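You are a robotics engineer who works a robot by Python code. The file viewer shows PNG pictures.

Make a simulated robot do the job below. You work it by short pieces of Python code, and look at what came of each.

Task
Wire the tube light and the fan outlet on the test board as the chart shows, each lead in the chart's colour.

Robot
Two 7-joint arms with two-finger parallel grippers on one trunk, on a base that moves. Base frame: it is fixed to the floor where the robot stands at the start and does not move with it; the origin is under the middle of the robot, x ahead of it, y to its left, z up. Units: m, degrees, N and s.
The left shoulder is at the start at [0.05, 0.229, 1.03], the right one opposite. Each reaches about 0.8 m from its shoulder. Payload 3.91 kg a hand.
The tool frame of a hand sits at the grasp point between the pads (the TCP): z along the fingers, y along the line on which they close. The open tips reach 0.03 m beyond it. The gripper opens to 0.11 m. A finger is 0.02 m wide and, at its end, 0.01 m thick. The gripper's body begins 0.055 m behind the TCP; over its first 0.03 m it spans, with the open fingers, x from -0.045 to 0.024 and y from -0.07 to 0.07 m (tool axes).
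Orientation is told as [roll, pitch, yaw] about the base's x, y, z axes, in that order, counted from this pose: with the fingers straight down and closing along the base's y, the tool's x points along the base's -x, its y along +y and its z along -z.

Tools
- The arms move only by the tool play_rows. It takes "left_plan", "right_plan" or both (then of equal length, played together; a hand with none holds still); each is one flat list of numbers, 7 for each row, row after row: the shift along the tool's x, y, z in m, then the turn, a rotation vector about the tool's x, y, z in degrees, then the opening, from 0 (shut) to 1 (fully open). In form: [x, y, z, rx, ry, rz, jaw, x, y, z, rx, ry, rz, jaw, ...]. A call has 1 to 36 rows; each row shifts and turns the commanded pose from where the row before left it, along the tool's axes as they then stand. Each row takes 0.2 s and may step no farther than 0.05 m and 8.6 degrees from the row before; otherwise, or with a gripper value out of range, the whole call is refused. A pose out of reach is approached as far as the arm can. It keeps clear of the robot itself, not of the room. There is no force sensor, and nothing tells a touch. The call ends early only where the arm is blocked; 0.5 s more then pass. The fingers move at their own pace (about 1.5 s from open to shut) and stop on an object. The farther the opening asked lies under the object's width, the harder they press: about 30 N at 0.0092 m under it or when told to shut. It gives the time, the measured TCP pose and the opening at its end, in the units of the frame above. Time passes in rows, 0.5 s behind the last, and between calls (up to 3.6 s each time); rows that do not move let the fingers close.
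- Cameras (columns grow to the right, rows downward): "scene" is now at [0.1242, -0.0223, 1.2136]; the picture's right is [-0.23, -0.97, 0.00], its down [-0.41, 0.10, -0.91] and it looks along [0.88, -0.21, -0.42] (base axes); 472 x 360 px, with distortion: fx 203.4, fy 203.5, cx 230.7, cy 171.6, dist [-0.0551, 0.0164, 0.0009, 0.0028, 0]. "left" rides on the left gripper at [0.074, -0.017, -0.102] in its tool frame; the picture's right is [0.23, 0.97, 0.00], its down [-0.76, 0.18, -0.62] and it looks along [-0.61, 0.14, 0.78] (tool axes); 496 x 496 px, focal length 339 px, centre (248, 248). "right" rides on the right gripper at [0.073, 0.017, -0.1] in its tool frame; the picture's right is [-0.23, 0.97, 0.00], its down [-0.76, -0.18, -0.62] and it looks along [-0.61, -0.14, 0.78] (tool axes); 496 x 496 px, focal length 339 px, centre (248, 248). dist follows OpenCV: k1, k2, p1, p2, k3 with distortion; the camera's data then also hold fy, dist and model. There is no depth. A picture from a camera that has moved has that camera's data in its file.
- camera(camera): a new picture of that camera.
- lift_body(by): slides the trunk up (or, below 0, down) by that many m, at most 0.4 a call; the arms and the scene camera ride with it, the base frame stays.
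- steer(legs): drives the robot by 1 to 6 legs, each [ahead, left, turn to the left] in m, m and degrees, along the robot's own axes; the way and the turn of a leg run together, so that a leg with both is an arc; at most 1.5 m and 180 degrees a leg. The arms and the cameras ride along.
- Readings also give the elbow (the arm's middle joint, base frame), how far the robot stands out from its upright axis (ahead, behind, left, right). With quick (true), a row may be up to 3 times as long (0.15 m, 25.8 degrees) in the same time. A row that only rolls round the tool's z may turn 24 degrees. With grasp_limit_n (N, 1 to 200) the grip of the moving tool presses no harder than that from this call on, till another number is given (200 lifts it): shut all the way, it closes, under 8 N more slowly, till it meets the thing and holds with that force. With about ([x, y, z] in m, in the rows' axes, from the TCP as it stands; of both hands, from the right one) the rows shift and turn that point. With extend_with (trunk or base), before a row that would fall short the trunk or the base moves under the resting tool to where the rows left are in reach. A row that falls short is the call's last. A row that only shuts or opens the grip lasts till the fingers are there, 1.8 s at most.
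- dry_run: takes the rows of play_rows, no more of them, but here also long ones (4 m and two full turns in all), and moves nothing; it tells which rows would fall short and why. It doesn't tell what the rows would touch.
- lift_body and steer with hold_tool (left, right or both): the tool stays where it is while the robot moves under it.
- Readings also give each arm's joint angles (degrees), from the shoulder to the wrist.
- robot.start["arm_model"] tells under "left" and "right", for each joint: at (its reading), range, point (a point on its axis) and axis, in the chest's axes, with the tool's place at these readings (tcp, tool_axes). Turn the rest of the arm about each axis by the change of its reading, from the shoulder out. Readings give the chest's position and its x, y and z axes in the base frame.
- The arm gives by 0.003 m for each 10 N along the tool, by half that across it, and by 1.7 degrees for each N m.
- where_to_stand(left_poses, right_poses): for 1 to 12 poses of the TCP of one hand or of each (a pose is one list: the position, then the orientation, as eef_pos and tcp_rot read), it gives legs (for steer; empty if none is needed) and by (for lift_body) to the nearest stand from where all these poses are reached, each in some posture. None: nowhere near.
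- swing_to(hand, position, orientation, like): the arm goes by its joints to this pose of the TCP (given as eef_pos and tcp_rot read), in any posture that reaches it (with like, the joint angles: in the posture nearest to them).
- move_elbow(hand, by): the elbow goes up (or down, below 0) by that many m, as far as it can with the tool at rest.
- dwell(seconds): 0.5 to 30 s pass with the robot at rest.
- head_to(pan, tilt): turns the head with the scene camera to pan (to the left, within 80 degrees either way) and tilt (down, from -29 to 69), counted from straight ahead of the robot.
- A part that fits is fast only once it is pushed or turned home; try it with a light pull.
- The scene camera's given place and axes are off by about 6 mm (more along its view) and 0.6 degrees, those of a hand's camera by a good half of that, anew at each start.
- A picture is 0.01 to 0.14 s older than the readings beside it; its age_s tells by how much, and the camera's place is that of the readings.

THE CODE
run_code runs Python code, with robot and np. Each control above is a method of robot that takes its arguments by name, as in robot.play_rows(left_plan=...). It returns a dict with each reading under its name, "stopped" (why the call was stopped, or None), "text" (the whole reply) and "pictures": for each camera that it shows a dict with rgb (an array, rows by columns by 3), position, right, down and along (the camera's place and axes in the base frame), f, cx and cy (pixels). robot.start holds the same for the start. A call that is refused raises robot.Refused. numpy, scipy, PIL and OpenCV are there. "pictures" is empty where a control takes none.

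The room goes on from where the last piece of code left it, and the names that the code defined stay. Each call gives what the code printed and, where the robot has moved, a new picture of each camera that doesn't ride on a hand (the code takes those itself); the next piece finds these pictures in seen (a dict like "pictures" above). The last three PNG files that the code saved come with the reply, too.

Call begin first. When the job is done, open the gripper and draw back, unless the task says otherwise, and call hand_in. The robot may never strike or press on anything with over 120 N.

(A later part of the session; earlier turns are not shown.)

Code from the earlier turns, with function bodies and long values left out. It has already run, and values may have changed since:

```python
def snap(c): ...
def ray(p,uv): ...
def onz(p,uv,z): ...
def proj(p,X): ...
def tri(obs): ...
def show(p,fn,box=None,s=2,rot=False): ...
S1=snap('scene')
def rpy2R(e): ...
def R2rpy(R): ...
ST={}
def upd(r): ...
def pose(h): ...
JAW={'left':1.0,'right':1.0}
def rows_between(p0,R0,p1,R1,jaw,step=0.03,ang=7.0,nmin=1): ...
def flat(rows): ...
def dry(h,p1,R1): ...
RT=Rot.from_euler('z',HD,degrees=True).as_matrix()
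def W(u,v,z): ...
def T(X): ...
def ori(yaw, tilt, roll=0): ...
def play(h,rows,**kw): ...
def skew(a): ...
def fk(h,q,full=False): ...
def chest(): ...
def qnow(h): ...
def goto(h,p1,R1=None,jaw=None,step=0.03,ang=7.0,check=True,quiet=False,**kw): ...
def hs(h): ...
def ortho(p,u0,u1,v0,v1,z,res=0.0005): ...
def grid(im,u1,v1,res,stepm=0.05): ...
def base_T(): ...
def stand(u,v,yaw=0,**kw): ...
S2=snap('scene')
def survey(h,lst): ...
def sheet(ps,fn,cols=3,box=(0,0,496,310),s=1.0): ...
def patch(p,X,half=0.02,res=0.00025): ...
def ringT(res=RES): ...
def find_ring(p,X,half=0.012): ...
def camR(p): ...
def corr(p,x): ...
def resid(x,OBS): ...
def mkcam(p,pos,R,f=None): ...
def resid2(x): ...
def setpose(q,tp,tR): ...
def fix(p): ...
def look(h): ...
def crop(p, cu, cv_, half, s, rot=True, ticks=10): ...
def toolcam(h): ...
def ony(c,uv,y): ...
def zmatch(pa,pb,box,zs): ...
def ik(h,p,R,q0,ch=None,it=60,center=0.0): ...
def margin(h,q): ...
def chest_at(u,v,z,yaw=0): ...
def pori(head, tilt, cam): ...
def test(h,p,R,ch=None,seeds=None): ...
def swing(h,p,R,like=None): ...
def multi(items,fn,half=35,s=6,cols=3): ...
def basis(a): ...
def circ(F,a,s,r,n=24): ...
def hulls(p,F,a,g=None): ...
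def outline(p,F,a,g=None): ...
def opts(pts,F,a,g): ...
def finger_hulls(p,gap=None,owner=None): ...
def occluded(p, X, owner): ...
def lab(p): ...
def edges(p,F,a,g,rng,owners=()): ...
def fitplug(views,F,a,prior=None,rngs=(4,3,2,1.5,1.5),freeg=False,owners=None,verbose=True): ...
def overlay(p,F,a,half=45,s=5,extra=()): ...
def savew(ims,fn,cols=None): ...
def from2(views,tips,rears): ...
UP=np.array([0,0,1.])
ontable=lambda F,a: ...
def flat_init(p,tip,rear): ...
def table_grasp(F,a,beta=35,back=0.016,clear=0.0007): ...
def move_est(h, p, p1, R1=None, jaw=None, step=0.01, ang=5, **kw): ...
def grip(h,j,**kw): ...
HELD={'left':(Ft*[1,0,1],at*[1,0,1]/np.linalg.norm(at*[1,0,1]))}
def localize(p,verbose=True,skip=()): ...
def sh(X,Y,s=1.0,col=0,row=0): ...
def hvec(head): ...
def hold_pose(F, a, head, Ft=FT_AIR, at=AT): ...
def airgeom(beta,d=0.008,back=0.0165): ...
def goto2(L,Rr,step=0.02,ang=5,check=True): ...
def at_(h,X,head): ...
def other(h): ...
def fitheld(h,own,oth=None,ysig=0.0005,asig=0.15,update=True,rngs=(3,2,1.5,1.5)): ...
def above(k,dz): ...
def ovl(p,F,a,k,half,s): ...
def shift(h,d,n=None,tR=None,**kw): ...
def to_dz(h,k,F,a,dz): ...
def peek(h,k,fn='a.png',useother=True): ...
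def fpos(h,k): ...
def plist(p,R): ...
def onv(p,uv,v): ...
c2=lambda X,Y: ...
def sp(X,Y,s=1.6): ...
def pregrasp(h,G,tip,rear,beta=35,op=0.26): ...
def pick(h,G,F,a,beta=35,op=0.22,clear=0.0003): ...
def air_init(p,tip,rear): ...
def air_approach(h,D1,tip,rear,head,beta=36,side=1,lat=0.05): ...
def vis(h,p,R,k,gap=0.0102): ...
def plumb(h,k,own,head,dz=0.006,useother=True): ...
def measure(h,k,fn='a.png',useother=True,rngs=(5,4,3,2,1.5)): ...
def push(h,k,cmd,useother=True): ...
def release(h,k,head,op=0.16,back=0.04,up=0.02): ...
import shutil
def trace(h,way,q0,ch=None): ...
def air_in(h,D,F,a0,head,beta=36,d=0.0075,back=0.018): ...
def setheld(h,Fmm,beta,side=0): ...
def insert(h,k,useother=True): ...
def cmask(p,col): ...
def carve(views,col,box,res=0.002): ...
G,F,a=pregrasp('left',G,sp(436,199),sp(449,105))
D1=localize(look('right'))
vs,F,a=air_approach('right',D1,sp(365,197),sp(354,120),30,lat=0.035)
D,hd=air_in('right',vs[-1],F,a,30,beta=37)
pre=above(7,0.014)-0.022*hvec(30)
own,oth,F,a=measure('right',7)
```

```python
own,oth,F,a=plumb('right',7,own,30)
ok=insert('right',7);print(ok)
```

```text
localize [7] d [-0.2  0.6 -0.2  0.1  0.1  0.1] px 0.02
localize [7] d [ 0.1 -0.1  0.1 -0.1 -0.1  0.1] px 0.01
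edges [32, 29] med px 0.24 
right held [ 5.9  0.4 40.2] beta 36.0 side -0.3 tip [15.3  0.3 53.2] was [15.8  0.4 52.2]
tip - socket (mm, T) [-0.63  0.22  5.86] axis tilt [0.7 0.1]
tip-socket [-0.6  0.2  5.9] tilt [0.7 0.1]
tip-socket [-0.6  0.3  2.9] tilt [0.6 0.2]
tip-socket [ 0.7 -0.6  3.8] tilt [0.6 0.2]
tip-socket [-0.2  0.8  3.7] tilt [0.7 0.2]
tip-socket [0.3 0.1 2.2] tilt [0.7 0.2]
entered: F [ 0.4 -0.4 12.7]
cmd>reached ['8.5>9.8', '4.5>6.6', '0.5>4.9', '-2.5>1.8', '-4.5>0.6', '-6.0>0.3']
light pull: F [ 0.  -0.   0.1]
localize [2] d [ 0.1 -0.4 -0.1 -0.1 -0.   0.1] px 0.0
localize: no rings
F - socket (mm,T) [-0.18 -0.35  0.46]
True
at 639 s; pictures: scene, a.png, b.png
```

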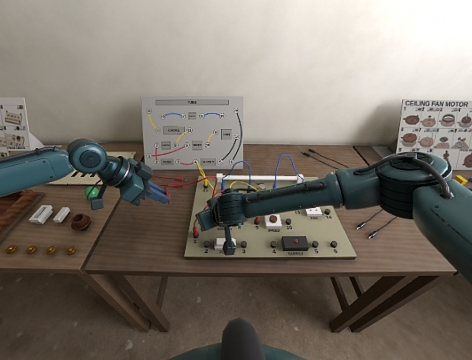

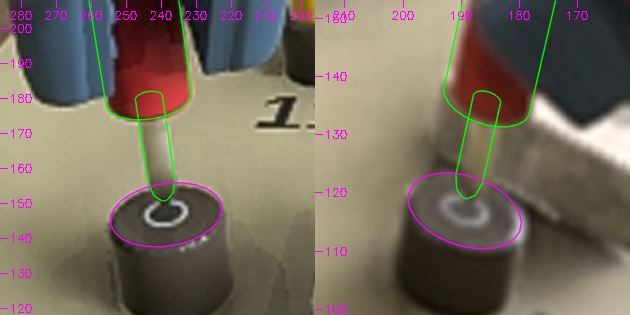

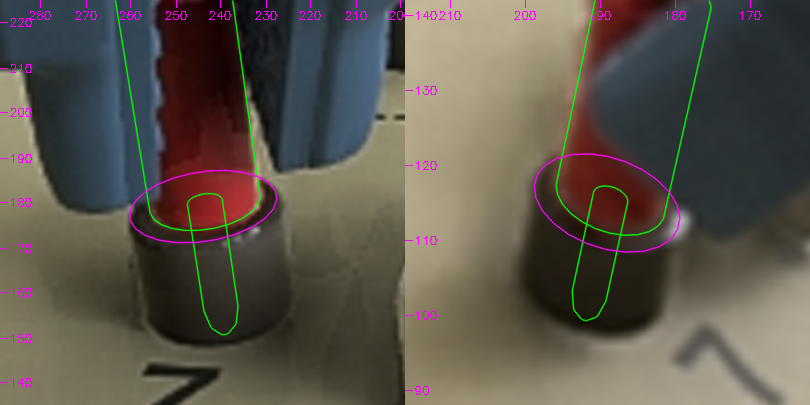

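```python
release('right',7,30)
goto('right',W(-0.15,0.10,0.945),pori(35,33,'low'),step=0.015,quiet=True)
goto('right',W(-0.19,0.07,0.95),pori(55,32,'low'),jaw=0.8,step=0.015,quiet=True)
goto('left',*at_('left',W(-0.09,0.25,0.96),-55),step=0.015,quiet=True)
goto('left',*at_('left',W(-0.135,0.185,0.94),-38),step=0.015,quiet=True)
goto('left',*at_('left',above(2,0.012),-35),step=0.012)
own,oth,F,a=measure('left',2)
own,oth,F,a=plumb('left',2,own,-35)
sheet([own,oth],'b.png',cols=2,s=1.1)
```

```text
right gap 0.0176
left T [-0.1417  0.1911  0.8948] err [ 0.2 -0.  -0.6] rot 0.26 gap 0.0103 q [64.9, 44.1, -94.5, 120.8, 34.4, -58.0, 54.8]
localize [2, 3, 4] d [-0.2 -0.6  0.1 -0.2  0.1  0.9] px 0.05
localize [2, 3] d [-0.1  1.  -0.   0.3  0.1  0.2] px 0.03
edges [34, 27] med px 0.24 
left held [ 4.6  0.1 41.9] beta 39.3 side 0.4 tip [14.8  0.2 54.3] was [13.7  0.  55.1]
tip - socket (mm, T) [-1.57  0.76 10.84] axis tilt [-3.1  3. ]
localize [2, 3] d [ 0.9 -0.4 -0.4  0.  -0.2  1. ] px 0.06
localize [2, 3] d [-0.1  1.1 -0.   0.4  0.1  0.2] px 0.03
edges [34, 33] med px 0.27 
left held [ 4.4  0.1 42.7] beta 40.5 side 0.3 tip [14.8  0.2 54.9] was [14.8  0.2 54.3]
tip - socket (mm, T) [-0.13  0.42  5.77] axis tilt [-1.6  0.4]
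at 652 s; pictures: scene, a.png, b.png
```

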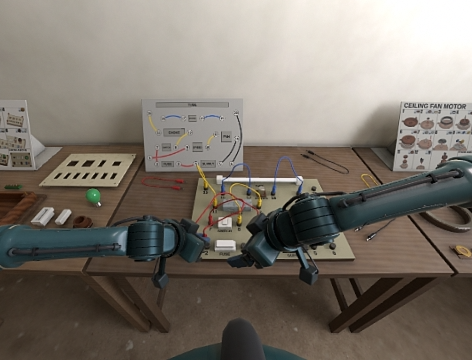

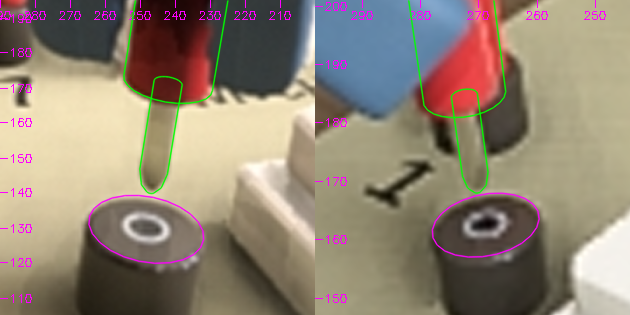

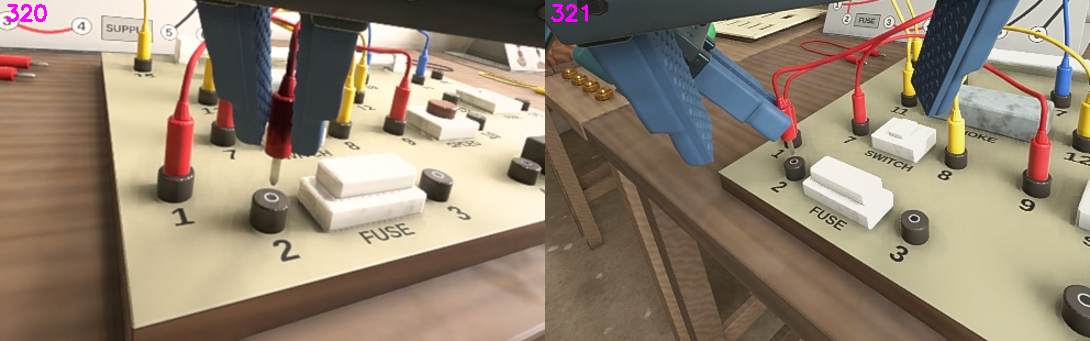

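```python
goto('right',W(-0.15,0.07,0.94),pori(82,33,'low'),step=0.015,quiet=True)
setheld('left',[4.9,0.1,40.8],36.5,0.4)
own,oth,F,a=measure('left',2)
own,oth,F,a=plumb('left',2,own,-35)
savew([overlay(oth,F,a,32,7)],'b.png')
```

```text
localize [2, 3] d [ 0.9 -0.4 -0.2 -0.3 -0.1  1.2] px 0.07
localize [2, 3] d [-1.3 -0.1 -0.4 -0.1  0.5  0.6] px 0.04
edges [33, 33] med px 0.17 
left held [ 4.8 -0.  41.4] beta 35.5 side 1.0 tip [14.   0.3 54.5] was [14.4  0.2 53.7]
tip - socket (mm, T) [-0.05  0.22  6.54] axis tilt [ 2.8 -1.9]
localize [2, 3, 4] d [-0.4 -0.1  0.4  0.2 -0.  -0.9] px 0.07
localize [2, 3] d [-1.2 -0.1 -0.4 -0.1  0.5  0.6] px 0.04
edges [32, 34] med px 0.17 
left held [ 4.9 -0.  41. ] beta 35.5 side 0.9 tip [14.2  0.2 54. ] was [14.   0.3 54.5]
tip - socket (mm, T) [0.28 0.68 6.43] axis tilt [0.4 0. ]
at 655 s; pictures: scene, a.png, b.png
```

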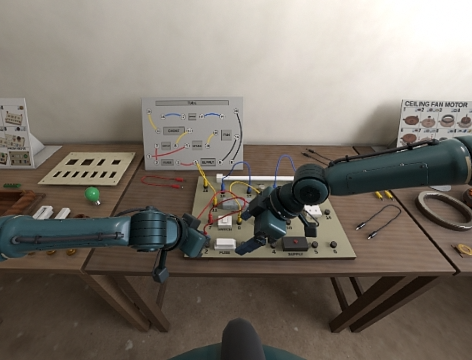

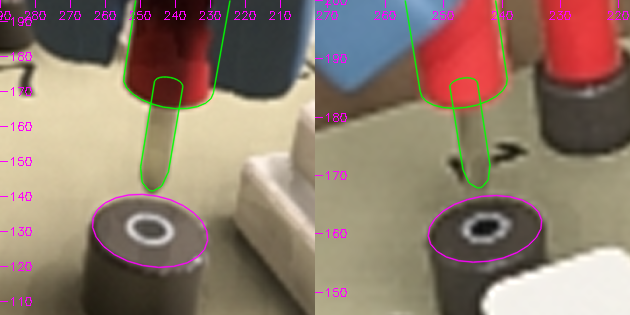

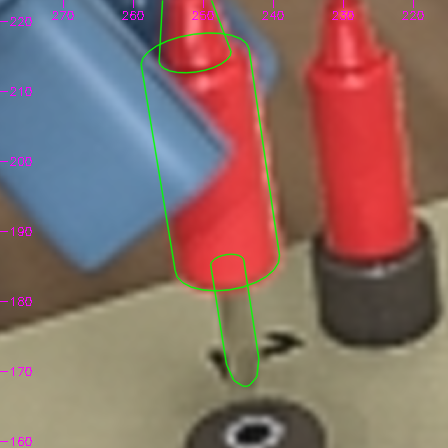

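```python
ok=insert('left',2);print(ok)
if ok:
    release('left',2,-35)
    goto('right',W(-0.16,-0.05,1.06),pori(70,25,'low'),step=0.02,quiet=True)
    goto('left',W(-0.2,0.26,1.0),pori(-40,25,'low'),jaw=0.6,step=0.02,quiet=True)
    goto('left',W(-0.17,0.3,1.1),pori(-50,20,'low'),step=0.02,quiet=True)
    goto('right',W(-0.16,-0.12,1.1),ori(60,15),quiet=True)
    S=snap('scene');show(S,'a.png',box=(160,140,380,280),s=4)
```

```text
tip-socket [0.3 0.7 6.4] tilt [0.4 0. ]
tip-socket [-0.1  0.7  1.8] tilt [0.4 0. ]
tip-socket [-0.  -0.4  3.3] tilt [0.4 0. ]
entered: F [-0.4  0.5 12.9]
cmd>reached ['8.5>10.7', '4.5>6.8', '0.5>5.2', '-2.5>2.3', '-4.5>0.3', '-6.0>-0.1']
light pull: F [ 0.3 -0.7 -0.1]
localize [3] d [-0.2 -0.1  0.  -0.   0.  -0.1] px 0.01
localize [3] d [-0.3 -0.1 -0.2 -0.   0.2 -0. ] px 0.01
F - socket (mm,T) [ 0.09 -0.28 -0.02]
True
left gap 0.0176
at 673 s; pictures: scene, b.png, a.png
```

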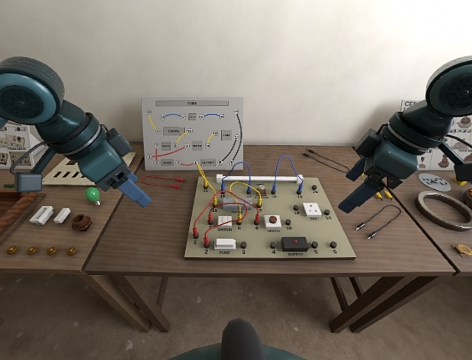

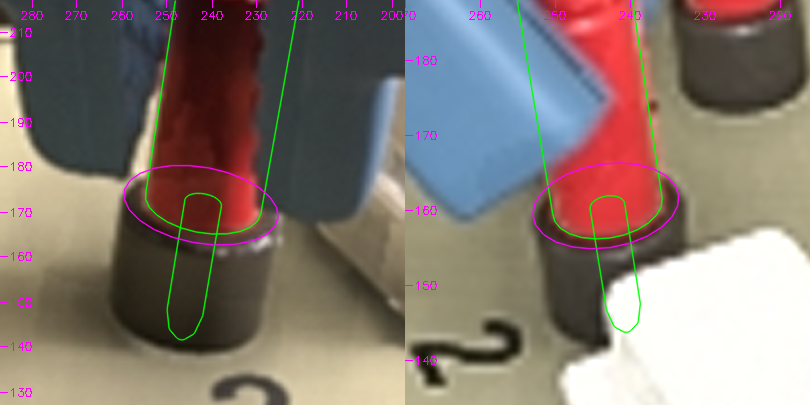

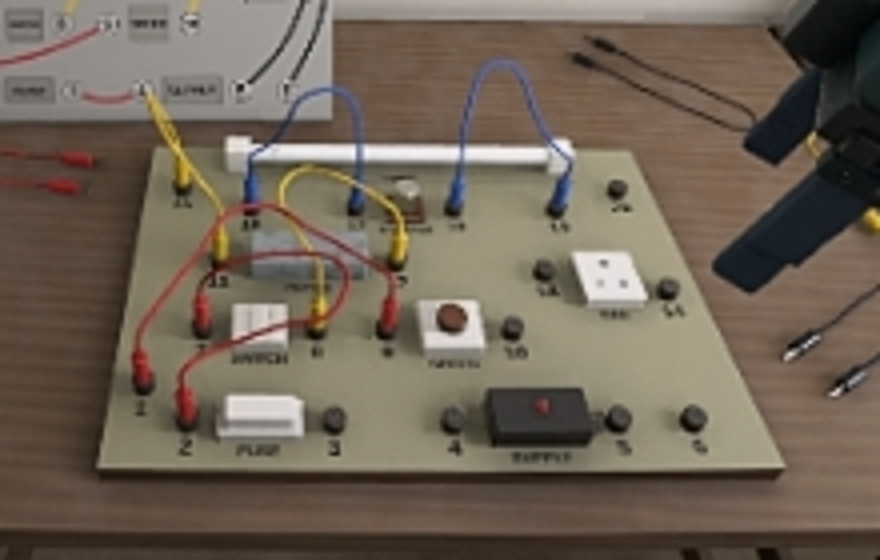

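```python
stand(-0.46,-0.27,10)
upd(robot.head_to(pan=-15,tilt=45))
goto('right',W(0.05,-0.42,1.02),ori(20,5),quiet=True)
goto('right',W(0.095,-0.449,0.91),ori(0,0),jaw=0.6)
G=look('right');show(G,'a.png',box=(0,0,496,330),s=1.6,rot=True)
```

```text
stand (array([-0.4597, -0.2725]), 9.5) None chest [-0.4601 -0.2732  1.2003]
right T [ 0.0942 -0.4492  0.9101] err [-0.9  0.   0.1] rot 0.33 gap 0.0662 q [98.8, 41.6, -122.9, 84.4, 100.4, -63.9, 48.0]
at 682 s; pictures: scene, a.png
```

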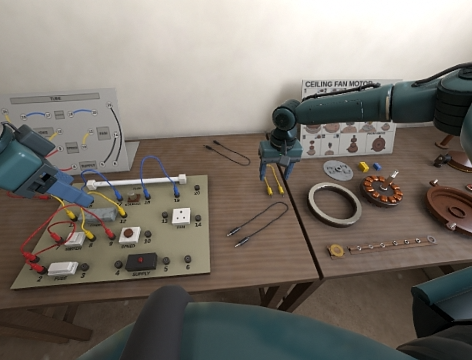

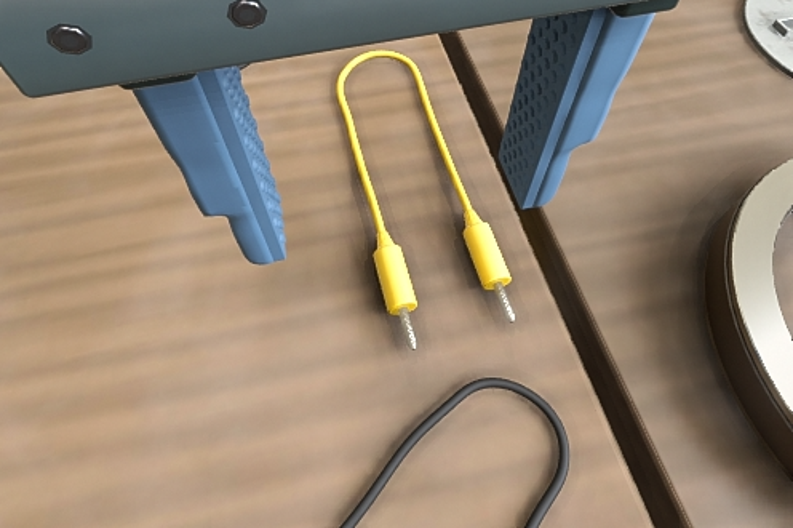

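```python
F,a=flat_init(G,sp(414,349),sp(387,247));F,a=fitplug([G],F,a,ontable);print(T(F),a@RT)
gp,gR=table_grasp(F,a,beta=90,back=0.023,clear=0.002)
goto('right',gp+0.025*UP,gR,jaw=0.24,step=0.015);upd(robot.dwell(seconds=0.8))
G=look('right');F,a=fitplug([G],F,a,ontable,owners=[[G]]);print(T(F),a@RT)
gp,gR=table_grasp(F,a,beta=90,back=0.023,clear=0.002)
move_est('right',G,gp,gR,step=0.008);grip('right',0.0)
assert ST['right_finger_gap']>0.009
shift('right',0.01*UP)
for hdg in (160,135,110):
    Fn=W(0.22,-0.45,0.806)+0.135*hvec(hdg);gp,gR=table_grasp(Fn,hvec(hdg),beta=90,back=0.023,clear=0.002)
    goto('right',gp+0.01*UP,gR,step=0.012,ang=5,quiet=True)
goto('right',gp+0.001*UP,gR,step=0.005)
grip('right',0.22)
goto('right',gp+0.06*UP,gR,step=0.012,quiet=True)
gp,gR=table_grasp(Fn,hvec(110))
goto('right',gp+0.08*UP,gR,jaw=0.6)
G=look('right');show(G,'a.png',box=(0,0,496,330),s=1.6,rot=True)
```

```text
edges [47] med px 0.24 
[ 0.0893 -0.4493  0.8059] [-0.9997 -0.0228  0.001 ]
right T [ 0.103  -0.4496  0.8596] err [ 0.5 -0.7  2.6] rot 0.18 gap 0.0264 q [94.3, 37.7, -126.1, 78.6, 101.3, -58.0, 45.0]
edges [49] med px 0.34 
[ 0.0904 -0.4503  0.8059] [-0.9996 -0.0267  0.0028]
right gap 0.0105
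right T [ 0.1774 -0.3371  0.834 ] err [-1.3 -1.5  1. ] rot 0.28 gap 0.0104 q [81.4, 9.2, -118.4, 34.1, 110.9, -66.7, 102.3]
right gap 0.0247
Traceback (most recent call last):
  File "code103", line 17, in <module>
    goto('right',gp+0.08*UP,gR,jaw=0.6)
    ~~~~^^^^^^^^^^^^^^^^^^^^^^^^^^^^^^^
  File "code10", line 9, in goto
    if not t.startswith('every row'): raise RuntimeError('dry run: '+t)
                                      ^^^^^^^^^^^^^^^^^^^^^^^^^^^^^^^^^
RuntimeError: dry run: right hand would fall short: row 6, 7, 8 (row 6: the arm is stretched; short by 0.002 m and 3.0 degrees; the last pose is in reach with the trunk moved by -0.15 m; with extend_with the robot looks for a place from which the rows are in reach)
at 696 s; pictures: scene
```

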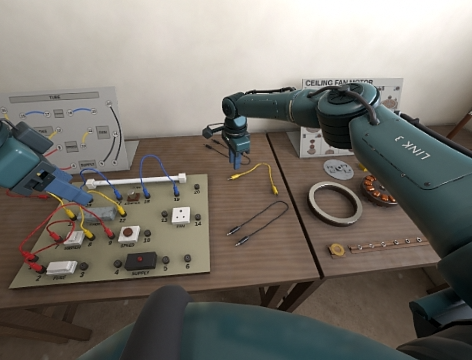

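```python
JAW['right']=0.6
goto('right',W(0.1,-0.37,1.0),ori(-70,0),quiet=True)
stand(-0.41,-0.26,22)
upd(robot.head_to(pan=-25,tilt=45))
goto('right',W(0.18,-0.35,0.98),pori(110,25,'top'),quiet=True)
upd(robot.move_elbow(hand='right',by=-0.06))
goto('right',gp+0.08*UP,gR,jaw=0.6)
G=look('right');show(G,'a.png',box=(0,0,496,330),s=1.6,rot=True);print(T(ST['right_elbow']))
```

```text
stand (array([-0.4089, -0.2583]), 21.5) None chest [-0.4096 -0.2602  1.1987]
right T [ 0.1844 -0.353   0.9089] err [-0.6  3.2  2.8] rot 0.59 gap 0.0664 q [58.0, 53.5, -70.5, 59.5, 134.8, -76.3, 80.5]
[-0.0306 -0.615   1.0993]
at 709 s; pictures: scene, a.png
```

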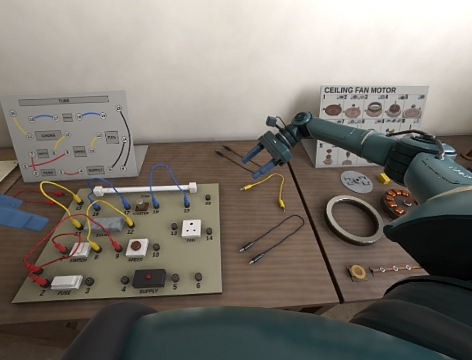

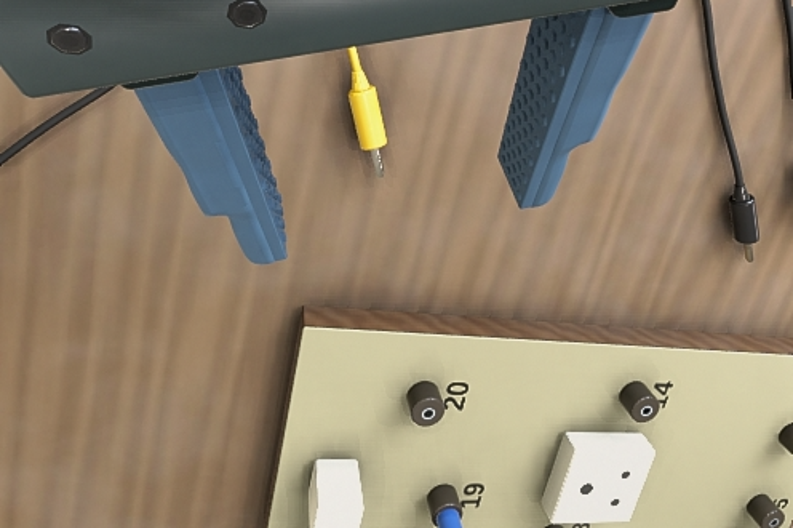

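```python
print('poster foot',T(onz(S2,(940/2.5,388/2.5),0.8)),T(onz(S1,(956/2.5,436/2.5),0.8)),'top',T(tri([(S2,(970/2.5,198/2.5)),(S1,(973/2.5,250/2.5))])[0]))
G=localize(G);F,a=flat_init(G,sp(381,178),sp(362,90));F,a=fitplug([G],F,a,ontable);print(T(F),np.degrees(np.arctan2(*(a@RT)[1::-1])))
gp,gR=table_grasp(F,a);print('wrist',T(gp-0.19*gR[:,2]))
```

```text
poster foot [ 0.2527 -0.6193  0.8   ] [ 0.2351 -0.6096  0.8   ] top [ 0.4618 -0.6634  1.0384]
localize [14, 20] d [ 0.1 -0.7 -0.1 -0.3  0.   0.5] px 0.05
edges [51] med px 0.14 
[ 0.1699 -0.3231  0.806 ] 113.57615629665598
wrist [ 0.2461 -0.4977  0.9351]
at 709 s; pictures: none, as the robot has not moved
```

```python
G,F,a=pregrasp('right',G,sp(381,178),sp(362,90))
pick('right',G,F,a,clear=0.0008);shutil.copy('b.png','a.png')
assert ST['right_finger_gap']>0.009
goto('right',W(0.17,-0.37,1.0),pori(108,25,'top'),step=0.015,ang=4,quiet=True)
goto('right',W(0.14,-0.38,1.18),ori(-60,0),step=0.015,ang=4,quiet=True)
goto('right',W(0.02,-0.36,1.26),ori(35,25),step=0.015,ang=4,quiet=True)
stand(-0.54,-0.08,0)
upd(robot.head_to(pan=0,tilt=40))
goto('right',*at_('right',W(-0.09,-0.11,1.21),45),step=0.015,ang=4)
goto('left',W(-0.15,0.0,1.07),pori(-50,35,'low'),jaw=0.7)
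upd(robot.dwell(seconds=4))
D1=localize(look('left'));show(D1,'b.png',box=(0,0,496,330),s=1.6,rot=True)
```

```text
edges [51] med px 0.14 
plug [ 0.1699 -0.3231  0.806 ] head 113.6
right T [ 0.1844 -0.356   0.8574] err [ 0.2 -1.   1.3] rot 0.37 gap 0.0287 q [55.8, 45.7, -70.6, 45.8, 132.8, -81.3, 71.2]
edges [50] med px 0.13 
plug [ 0.1698 -0.3234  0.806 ] head 114.0
edges [49] med px 0.16 
corner z 0.8001 in tool [ 3.6  2.1 39.3] [ 0.5756 -0.009   0.8177]
right gap 0.0102
right T [ 0.1819 -0.3552  0.8546] err [-0.9 -0.2 -1.4] rot 0.10 gap 0.0102 q [55.6, 46.0, -71.5, 46.3, 133.4, -80.5, 70.9]
stand (array([-0.5419, -0.0797]), -0.6000000000000014) None chest [-0.5413 -0.0805  1.2017]
right T [-0.1027 -0.1227  1.2428] err [ 1.4  0.9 -1.4] rot 0.47 gap 0.0102 q [110.7, 35.3, -75.8, 109.6, 95.5, -78.5, 34.1]
left T [-0.1498 -0.0021  1.0689] err [-0.3 -2.1 -1.1] rot 0.28 gap 0.0765 q [89.9, 51.7, -86.0, 133.3, 72.8, -63.6, 36.5]
localize [5, 6, 10] d [ 0.4 -0.5  0.7 -0.6 -1.1 -0.6] px 0.05
at 745 s; pictures: scene, a.png, b.png
```

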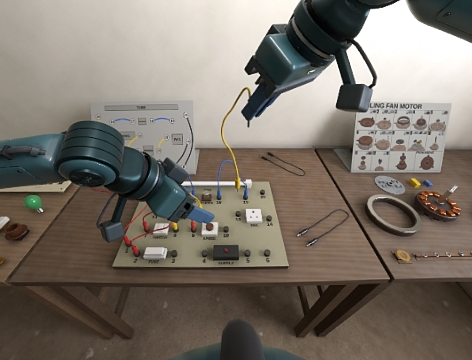

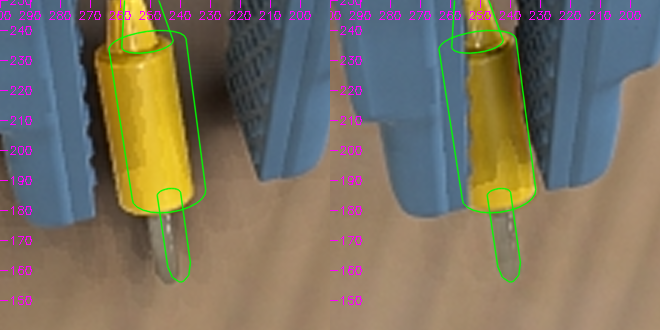

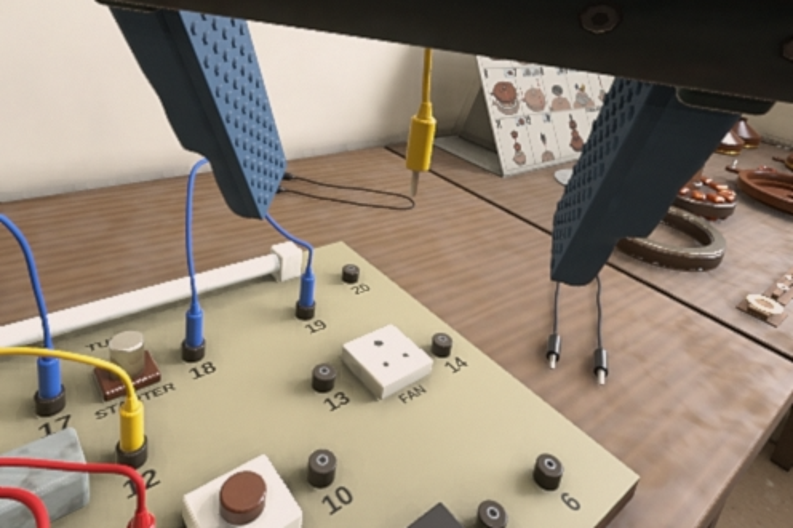

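```python
vs,F,a=air_approach('left',D1,sp(413,200),sp(424,118),-22,lat=0.035)
shutil.copy('a.png','b.png')
D,hd=air_in('left',vs[-1],F,a,-22,beta=37)
```

```text
edges [50] med px 0.20 
first [-0.0532 -0.0982  1.0149] [-0.1192  0.1143 -0.9863]
edges [50, 44] med px 0.36 
edges [51, 45, 44] med px 0.29 
edges [51, 46, 45, 50] med px 0.29 
plug [-0.0533 -0.0981  1.0157] [ 0.0049 -0.0093 -0.9999]
edges [47] med px 0.22 
moved mm [ 1.6 -0.6 -1. ] in tool [ 5.9 -0.1 43.5] d 4.9 low corner behind face 8.5
at 754 s; pictures: scene, b.png, a.png
```

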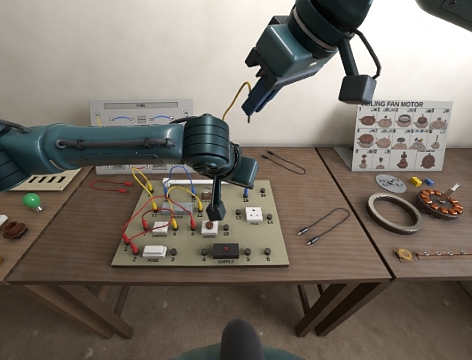

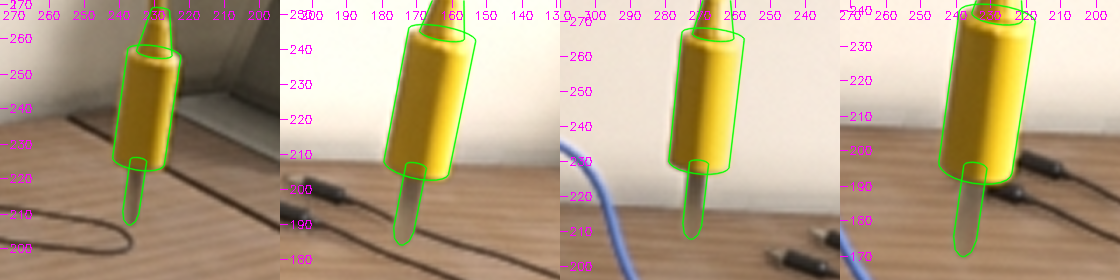

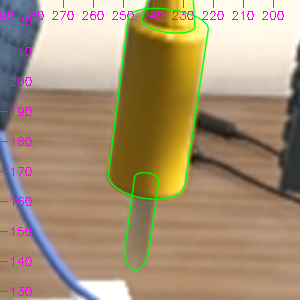

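```python
dd=-0.0025*UP+0.001*hvec(-22);shift('left',dd,n=2);hd=(hd[0]-pose('left')[1].T@dd*[1,0,1],hd[1])
grip('left',0.0);HELD['left']=hd;setheld('right',[4.0,0.5,38.4],34.8,-0.3)
print(vis('left',*at_('left',W(-0.085,-0.03,0.91),-16),13))
goto2(at_('left',W(-0.07,-0.05,1.02),-20),at_('right',W(-0.03,-0.17,1.14),55))
goto2(at_('left',W(-0.085,-0.03,0.96),-16),at_('right',W(0.015,-0.125,0.97),62))
goto2(at_('left',W(-0.085,-0.03,0.91),-16),at_('right',above(13,0.012),62),step=0.012)
own,oth,F,a=measure('right',13)
sheet([own,oth],'b.png',cols=2,s=1.1)
```

```text
left gap 0.0104
(np.float64(1.0), array([184., 151.]))
left [-0.088  -0.0439  1.0553] err [ 0.6 -0.8 -0.8] 0.0104 [90.3, 32.1, -88.0, 121.4, 57.2, -80.1, 72.3]
right [-0.0399 -0.1853  1.1717] err [ 0.3  0.3 -2.1] 0.0102 [97.4, 43.6, -75.9, 102.3, 97.1, -72.7, 5.2]
left [-0.1045 -0.0252  0.9986] err [-0.6 -0.6  2.5] 0.0104 [82.3, 35.1, -93.3, 125.6, 44.8, -79.1, 79.7]
right [ 0.007  -0.1424  1.0043] err [-0.1 -0.6  0.5] 0.0102 [80.0, 34.5, -83.6, 90.8, 86.4, -56.6, -7.9]
left [-0.104  -0.0244  0.9442] err [ 0.1  0.1 -1.9] 0.0104 [75.8, 34.7, -97.1, 122.6, 36.0, -75.5, 80.9]
right [ 0.0133 -0.1267  0.8908] err [ 1.1 -1.8 -1.4] 0.0102 [68.6, 28.6, -86.4, 80.9, 80.1, -46.7, -13.2]
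localize [10, 13] d [ 0.2  0.6  0.3  0.3 -0.  -0.2] px 0.02
localize [10, 13, 14] d [ 0.5 -0.   0.2  0.3 -0.4  0.2] px 0.02
edges [33, 26] med px 0.22 
right held [ 3.9  0.2 38.4] beta 35.4 side -0.4 tip [13.1  0.1 51.4] was [13.1  0.4 51.5]
tip - socket (mm, T) [ 1.32 -0.41 10.85] axis tilt [-0.2 -0.9]
at 763 s; pictures: scene, a.png, b.png
```

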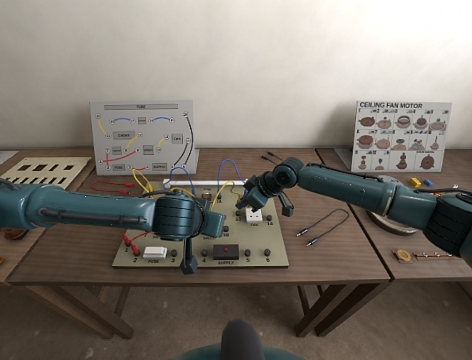

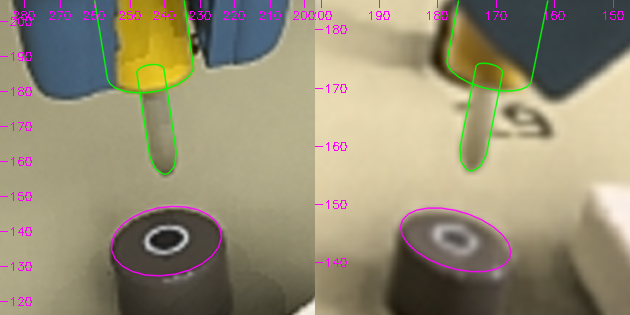

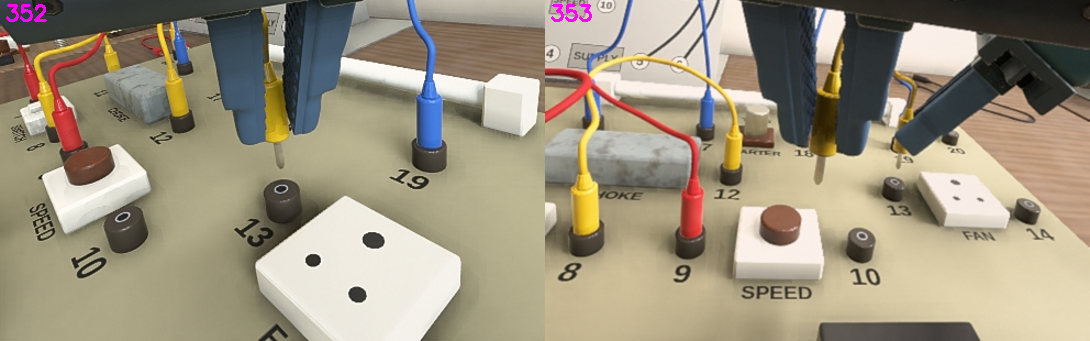

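```python
ok=insert('right',13);print(ok)
if ok:
    shutil.copy('b.png','c.png')
    release('right',13,62)
    goto('right',W(-0.03,-0.2,0.93),pori(70,33,'low'),step=0.015,quiet=True)
    goto('right',W(-0.03,-0.2,0.94),pori(88,31,'low'),jaw=0.8,step=0.015,quiet=True)
    goto('left',*at_('left',above(10,0.05),-12),step=0.012,quiet=True)
    goto('left',*at_('left',above(10,0.012),-12),step=0.012)
    own,oth,F,a=measure('left',10)
    own,oth,F,a=plumb('left',10,own,-12)
    sheet([own,oth],'b.png',cols=2,s=1.0)
```

```text
tip-socket [ 1.3 -0.4 10.8] tilt [-0.2 -0.9]
tip-socket [0.3 0.7 5.6] tilt [-0.2 -1. ]
tip-socket [-0.7  0.4  2.6] tilt [-0.2 -0.9]
tip-socket [ 0.2 -0.3  3.6] tilt [-0.2 -0.9]
entered: F [ 0.4  1.6 12.8]
DID NOT ENTER
localize [10] d [ 0.5 -0.   0.3  0.1 -0.1 -0.1] px 0.01
localize [10, 14] d [ 0.6  0.1  0.2  0.2 -0.3  0.3] px 0.02
F - socket (mm,T) [ 0.36  1.65 12.76]
False
at 768 s; pictures: scene, a.png, b.png
```

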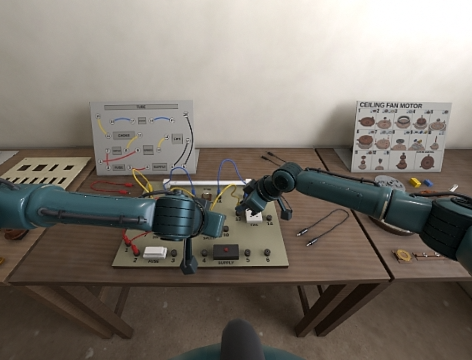

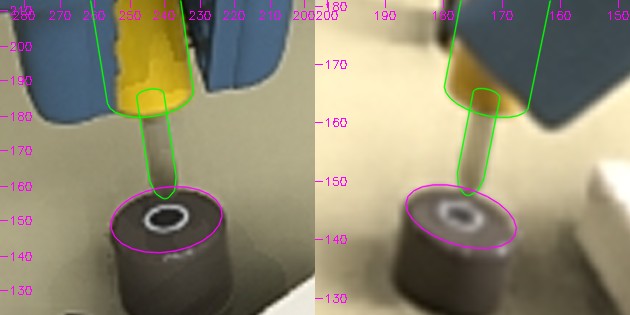

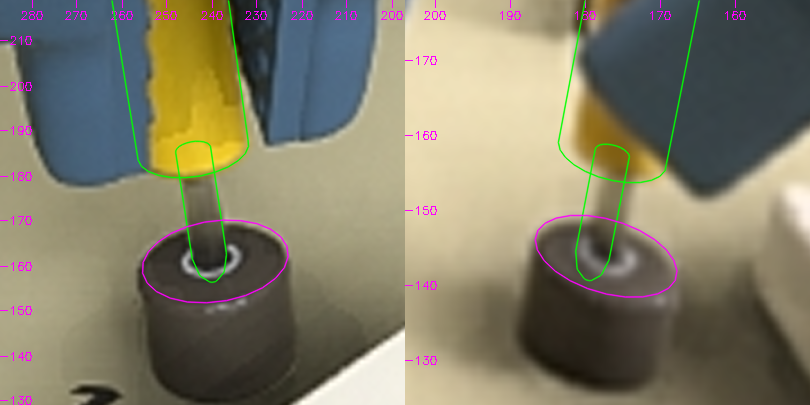

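```python
ok=push('right',13,0.012);print(ok)
if ok:
    shutil.copy('b.png','c.png')
    release('right',13,62)
    goto('right',W(-0.03,-0.2,0.93),pori(70,33,'low'),step=0.015,quiet=True)
    goto('right',W(-0.03,-0.2,0.94),pori(88,31,'low'),jaw=0.8,step=0.015,quiet=True)
    goto('left',*at_('left',above(10,0.05),-12),step=0.012,quiet=True)
    goto('left',*at_('left',above(10,0.012),-12),step=0.012)
    own,oth,F,a=measure('left',10)
    own,oth,F,a=plumb('left',10,own,-12)
    sheet([own,oth],'b.png',cols=2,s=1.0)
```

```text
cmd>reached ['9.0>11.3', '5.0>7.1', '1.0>5.3', '-2.0>4.2', '-4.0>1.1', '-5.5>-0.0', '-7.0>-0.3']
light pull: F [ 0.   0.3 -0.3]
localize [10, 14] d [ 0.2  0.2 -0.2  0.1 -0.1 -0.2] px 0.01
localize [10, 14] d [ 1.  -0.3  0.1  0.8 -0.4  0.3] px 0.08
F - socket (mm,T) [ 0.04  0.3  -0.3 ]
True
right gap 0.0175
left T [-0.0601 -0.0656  0.8948] err [ 0.  -0.4  0.2] rot 0.20 gap 0.0104 q [70.3, 23.3, -97.2, 105.2, 32.1, -72.9, 81.7]
localize [10, 14] d [ 0.2 -0.6  0.   0.5 -0.  -0.2] px 0.04
localize [5, 6, 10, 14] d [ 0.5 -0.2  0.1  0.6  0.   0.2] px 0.05
edges [34, 32] med px 0.17 
left held [ 5.3 -0.  39. ] beta 37.1 side 0.5 tip [14.9  0.1 51.7] was [14.6 -0.  53.9]
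tip - socket (mm, T) [-1.85  0.16 13.42] axis tilt [-0.9  1. ]
localize [10, 14] d [ 0.2 -0.3  0.1  0.5 -0.  -0.1] px 0.03
localize [5, 6, 10, 14] d [ 0.5 -0.2  0.1  0.5  0.1  0.2] px 0.05
edges [32, 33] med px 0.21 
left held [ 5.   0.1 39.1] beta 37.0 side 0.6 tip [14.6  0.2 51.9] was [14.9  0.1 51.7]
tip - socket (mm, T) [-1.35  0.13  5.74] axis tilt [0.  0.1]
at 783 s; pictures: scene, c.png, a.png, b.png
```

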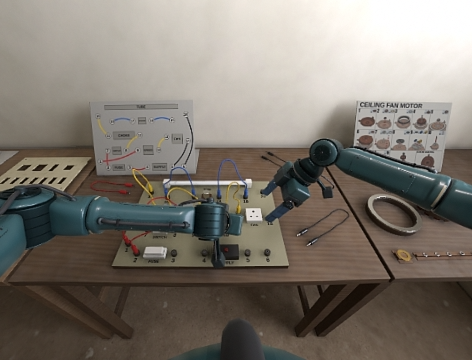

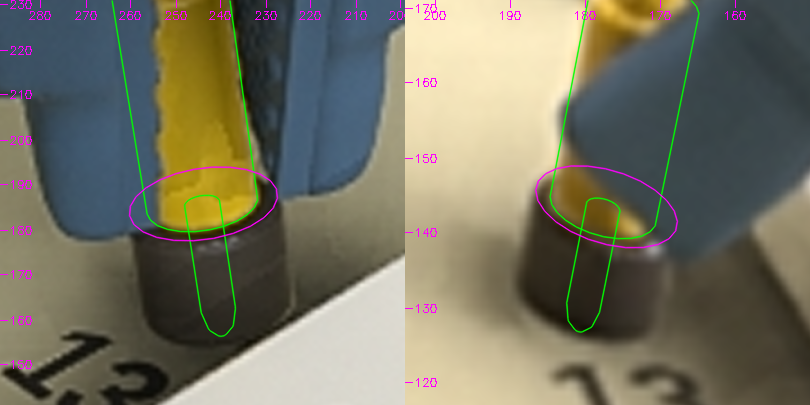

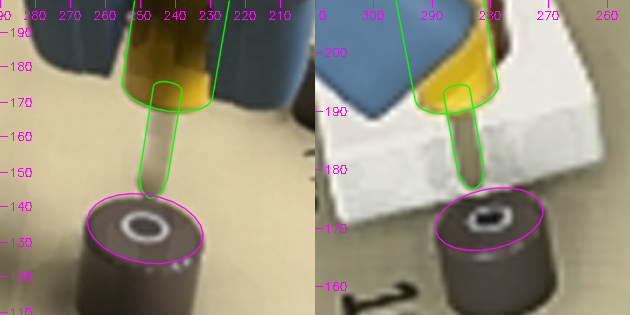

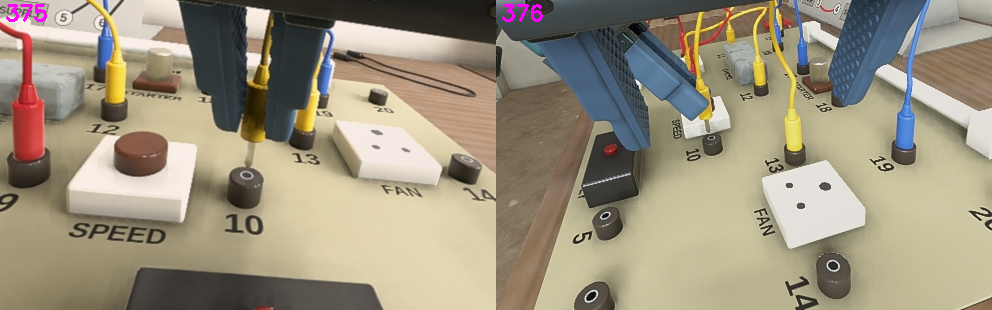

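```python
ok=insert('left',10);print(ok)
if ok:
    release('left',10,-12)
    goto('right',W(-0.08,-0.27,1.08),pori(80,25,'low'),step=0.02,quiet=True)
    goto('left',W(-0.14,-0.04,1.02),pori(-12,25,'low'),jaw=0.6,step=0.02,quiet=True)
    goto('left',W(-0.12,0.13,1.12),pori(-10,15,'low'),quiet=True)
    S=snap('scene');show(S,'a.png',box=(100,150,320,290),s=4)
    gp,gR=table_grasp(W(0.128,0.314,0.806),hvec(-99))
    for st in [(-0.45,0.25,1.19,-15),(-0.44,0.2,1.19,-10)]:
        print(st);trace('left',[(W(0.0,0.35,1.1),ori(0,10)),(W(0.1,0.36,1.0),ori(75,-20)),(gp+0.08*UP,gR),(gp,gR)],[85,50,-85,110,70,-80,60],chest_at(*st))
```

```text
tip-socket [-1.4  0.1  5.7] tilt [0.  0.1]
tip-socket [-0.3  0.1  2.7] tilt [-0.1  0.1]
entered: F [-0.1  0.1 12.4]
cmd>reached ['8.5>10.5', '4.5>6.2', '0.5>3.2', '-2.5>2.3', '-4.5>-0.9', '-6.0>-0.5']
light pull: F [ 0.2 -1.  -0.8]
localize: no rings
localize [5, 6, 14] d [ 0.5 -0.2 -0.5  0.2  0.  -0.2] px 0.05
F - socket (mm,T) [ 0.18 -0.71 -0.67]
True
left gap 0.0175
(-0.45, 0.25, 1.19, -15)
    [ 90.  55. -92.  90. 107. -77. 123.] margin 26 |q6|min 77 elbow [-0.09  0.64  1.19]
    [ 51.  48. -56.  67. 121. -71.  95.] margin 40 |q6|min 68 elbow [-0.11  0.62  1.06]
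    [ 40.  36. -39.  53. 107. -76.  86.] margin 39 |q6|min 72 elbow [-0.12  0.58  1.  ]
(-0.44, 0.2, 1.19, -10)
    [ 90.  54. -92.  88. 108. -79. 117.] margin 26 |q6|min 79 elbow [-0.11  0.62  1.19]
    [ 53.  45. -56.  61. 121. -77.  91.] margin 38 |q6|min 73 elbow [-0.13  0.59  1.06]
    [ 45.  34. -42.  47. 108. -81.  81.] margin 34 |q6|min 77 elbow [-0.13  0.54  1.01]
at 799 s; pictures: scene, b.png, a.png
```

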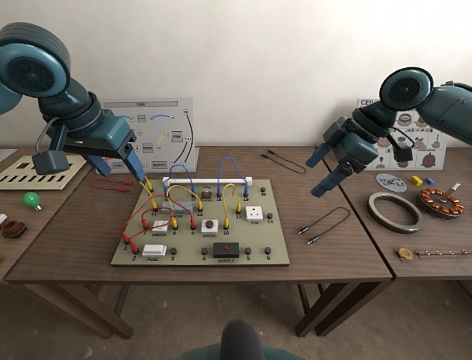

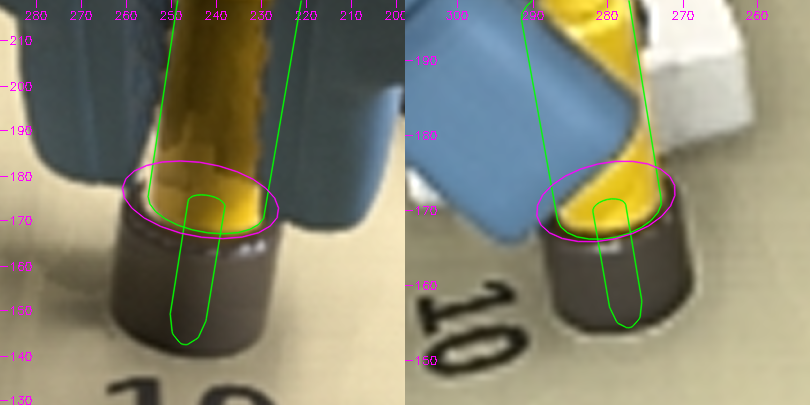

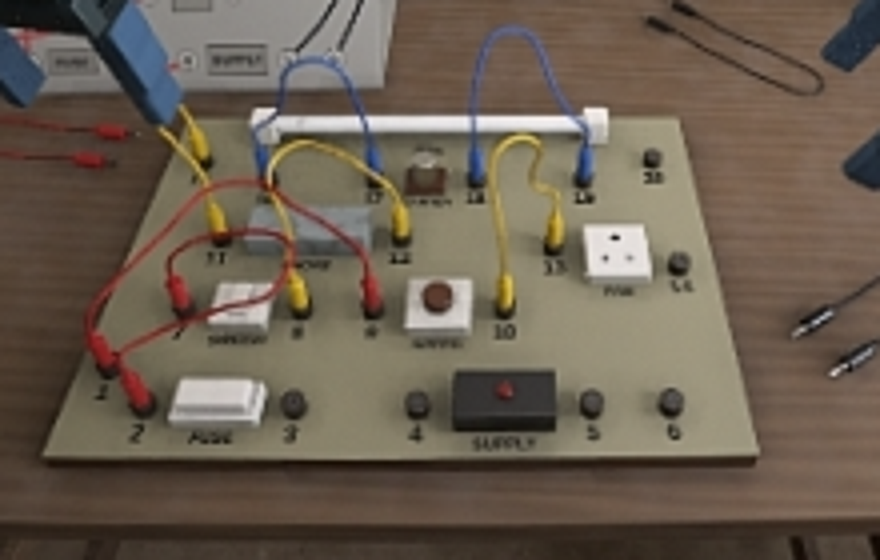

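```python
stand(-0.45,0.23,-13)
upd(robot.head_to(pan=20,tilt=45))
goto('left',W(0.02,0.37,1.08),ori(15,5),quiet=True)
goto('left',W(0.09,0.37,1.0),ori(75,-20),quiet=True)
upd(robot.move_elbow(hand='left',by=-0.04))
goto('left',gp+0.08*UP,gR,jaw=0.55)
G=look('left');show(G,'a.png',box=(0,0,496,330),s=1.6,rot=True);print(T(ST['left_elbow']))
```

```text
stand (array([-0.4483,  0.2402]), -13.400000000000002) None chest [-0.446   0.2417  1.1936]
left T [0.1344 0.3507 0.9051] err [ 1.5  2.  -1. ] rot 0.26 gap 0.0607 q [44.1, 41.8, -40.3, 65.0, 109.2, -78.2, 96.4]
[-0.1229  0.6038  1.0335]
at 812 s; pictures: scene, a.png
```

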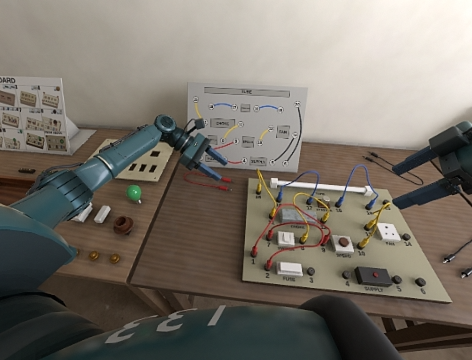

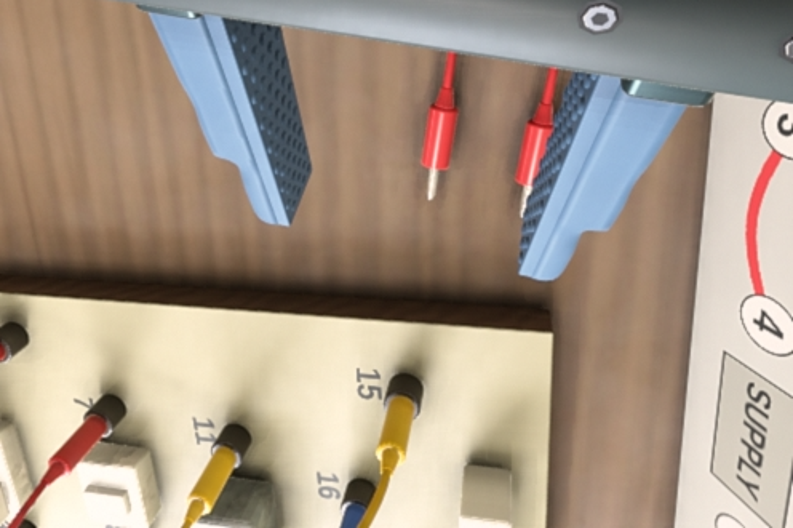

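```python
G,F,a=pregrasp('left',G,sp(430,200),sp(444,108))
pick('left',G,F,a,clear=0.0005);shutil.copy('b.png','a.png')
assert ST['left_finger_gap']>0.009
goto('left',W(0.11,0.37,1.0),ori(78,-30),step=0.015,ang=4,quiet=True)
goto('left',W(0.07,0.38,1.22),ori(50,0),step=0.015,ang=4,quiet=True)
goto('left',W(-0.06,0.36,1.30),ori(-35,27),step=0.015,ang=4,quiet=True)
stand(-0.59,0.03,0)
upd(robot.head_to(pan=0,tilt=40))
goto('left',*at_('left',W(-0.15,0.07,1.25),-50),step=0.015,ang=4)
goto('right',W(-0.21,-0.05,1.06),pori(45,35,'low'),jaw=0.7)
upd(robot.dwell(seconds=4))
D1=localize(look('right'));show(D1,'b.png',box=(0,0,496,330),s=1.6,rot=True)
```

```text
edges [48] med px 0.26 
plug [0.1282 0.3149 0.8059] head -98.8
left T [0.133  0.3464 0.857 ] err [-1.4 -2.7  0.9] rot 0.34 gap 0.029 q [42.1, 38.0, -40.7, 58.0, 107.9, -76.7, 89.8]
edges [50] med px 0.21 
plug [0.1286 0.3138 0.8058] head -98.7
edges [45] med px 0.24 
corner z 0.8002 in tool [ 4.9  1.  41.8] [0.5738 0.0036 0.819 ]
left gap 0.0103
left T [0.1342 0.3477 0.8547] err [ 0.4 -1.1 -1.1] rot 0.00 gap 0.0103 q [42.1, 37.5, -40.0, 57.0, 107.3, -77.2, 89.9]
stand (array([-0.5892,  0.0253]), 0.0) None chest [-0.5894  0.0286  1.1949]
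left T [-0.1637  0.0832  1.2866] err [-1.4 -1.8 -0.5] rot 0.33 gap 0.0102 q [118.7, 37.5, -76.9, 105.3, 106.6, -79.7, 25.2]
right T [-0.2103 -0.0488  1.0598] err [ 0.   1.3 -0.2] rot 0.26 gap 0.0766 q [81.3, 49.0, -77.1, 136.9, 66.7, -72.5, 44.2]
localize [3, 4] d [-0.4 -0.1  0.1  0.1  0.4  0.2] px 0.07
at 843 s; pictures: scene, a.png, b.png
```

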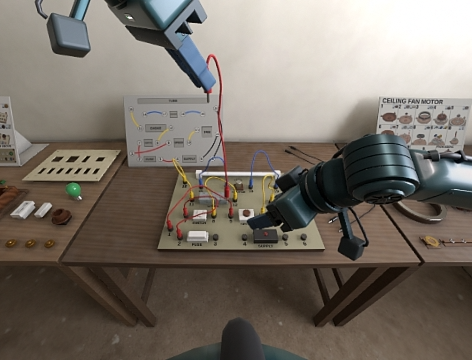

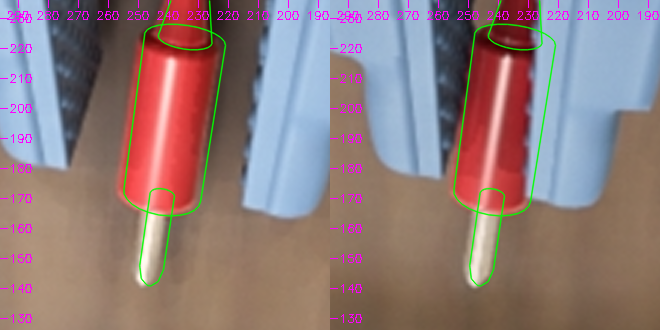

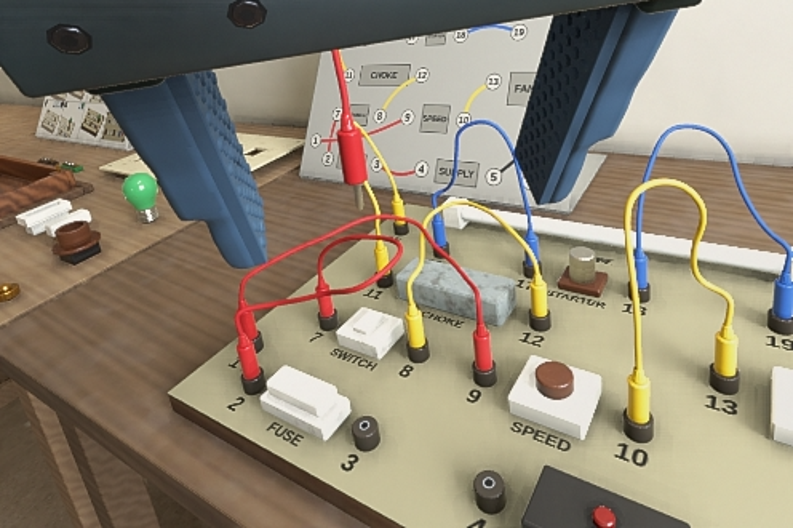

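```python
vs,F,a=air_approach('right',D1,sp(360,210),sp(349,131),45,lat=0.035)
shutil.copy('a.png','b.png')
D,hd=air_in('right',vs[-1],F,a,45,beta=36,back=0.017)
```

```text
edges [50] med px 0.12 
first [-0.1226  0.0479  1.0011] [-0.061  -0.0448 -0.9971]
edges [46, 46] med px 0.41 
edges [48, 50, 49] med px 0.25 
edges [50, 50, 50, 51] med px 0.30 
plug [-0.1297  0.0415  1.0054] [-0.0063  0.0067 -1.    ]
edges [49] med px 0.33 
moved mm [ 1.7  1.1 -1. ] in tool [ 6.6  1.7 40.3] d 7.1 low corner behind face 6.2
at 853 s; pictures: scene, b.png, a.png
```

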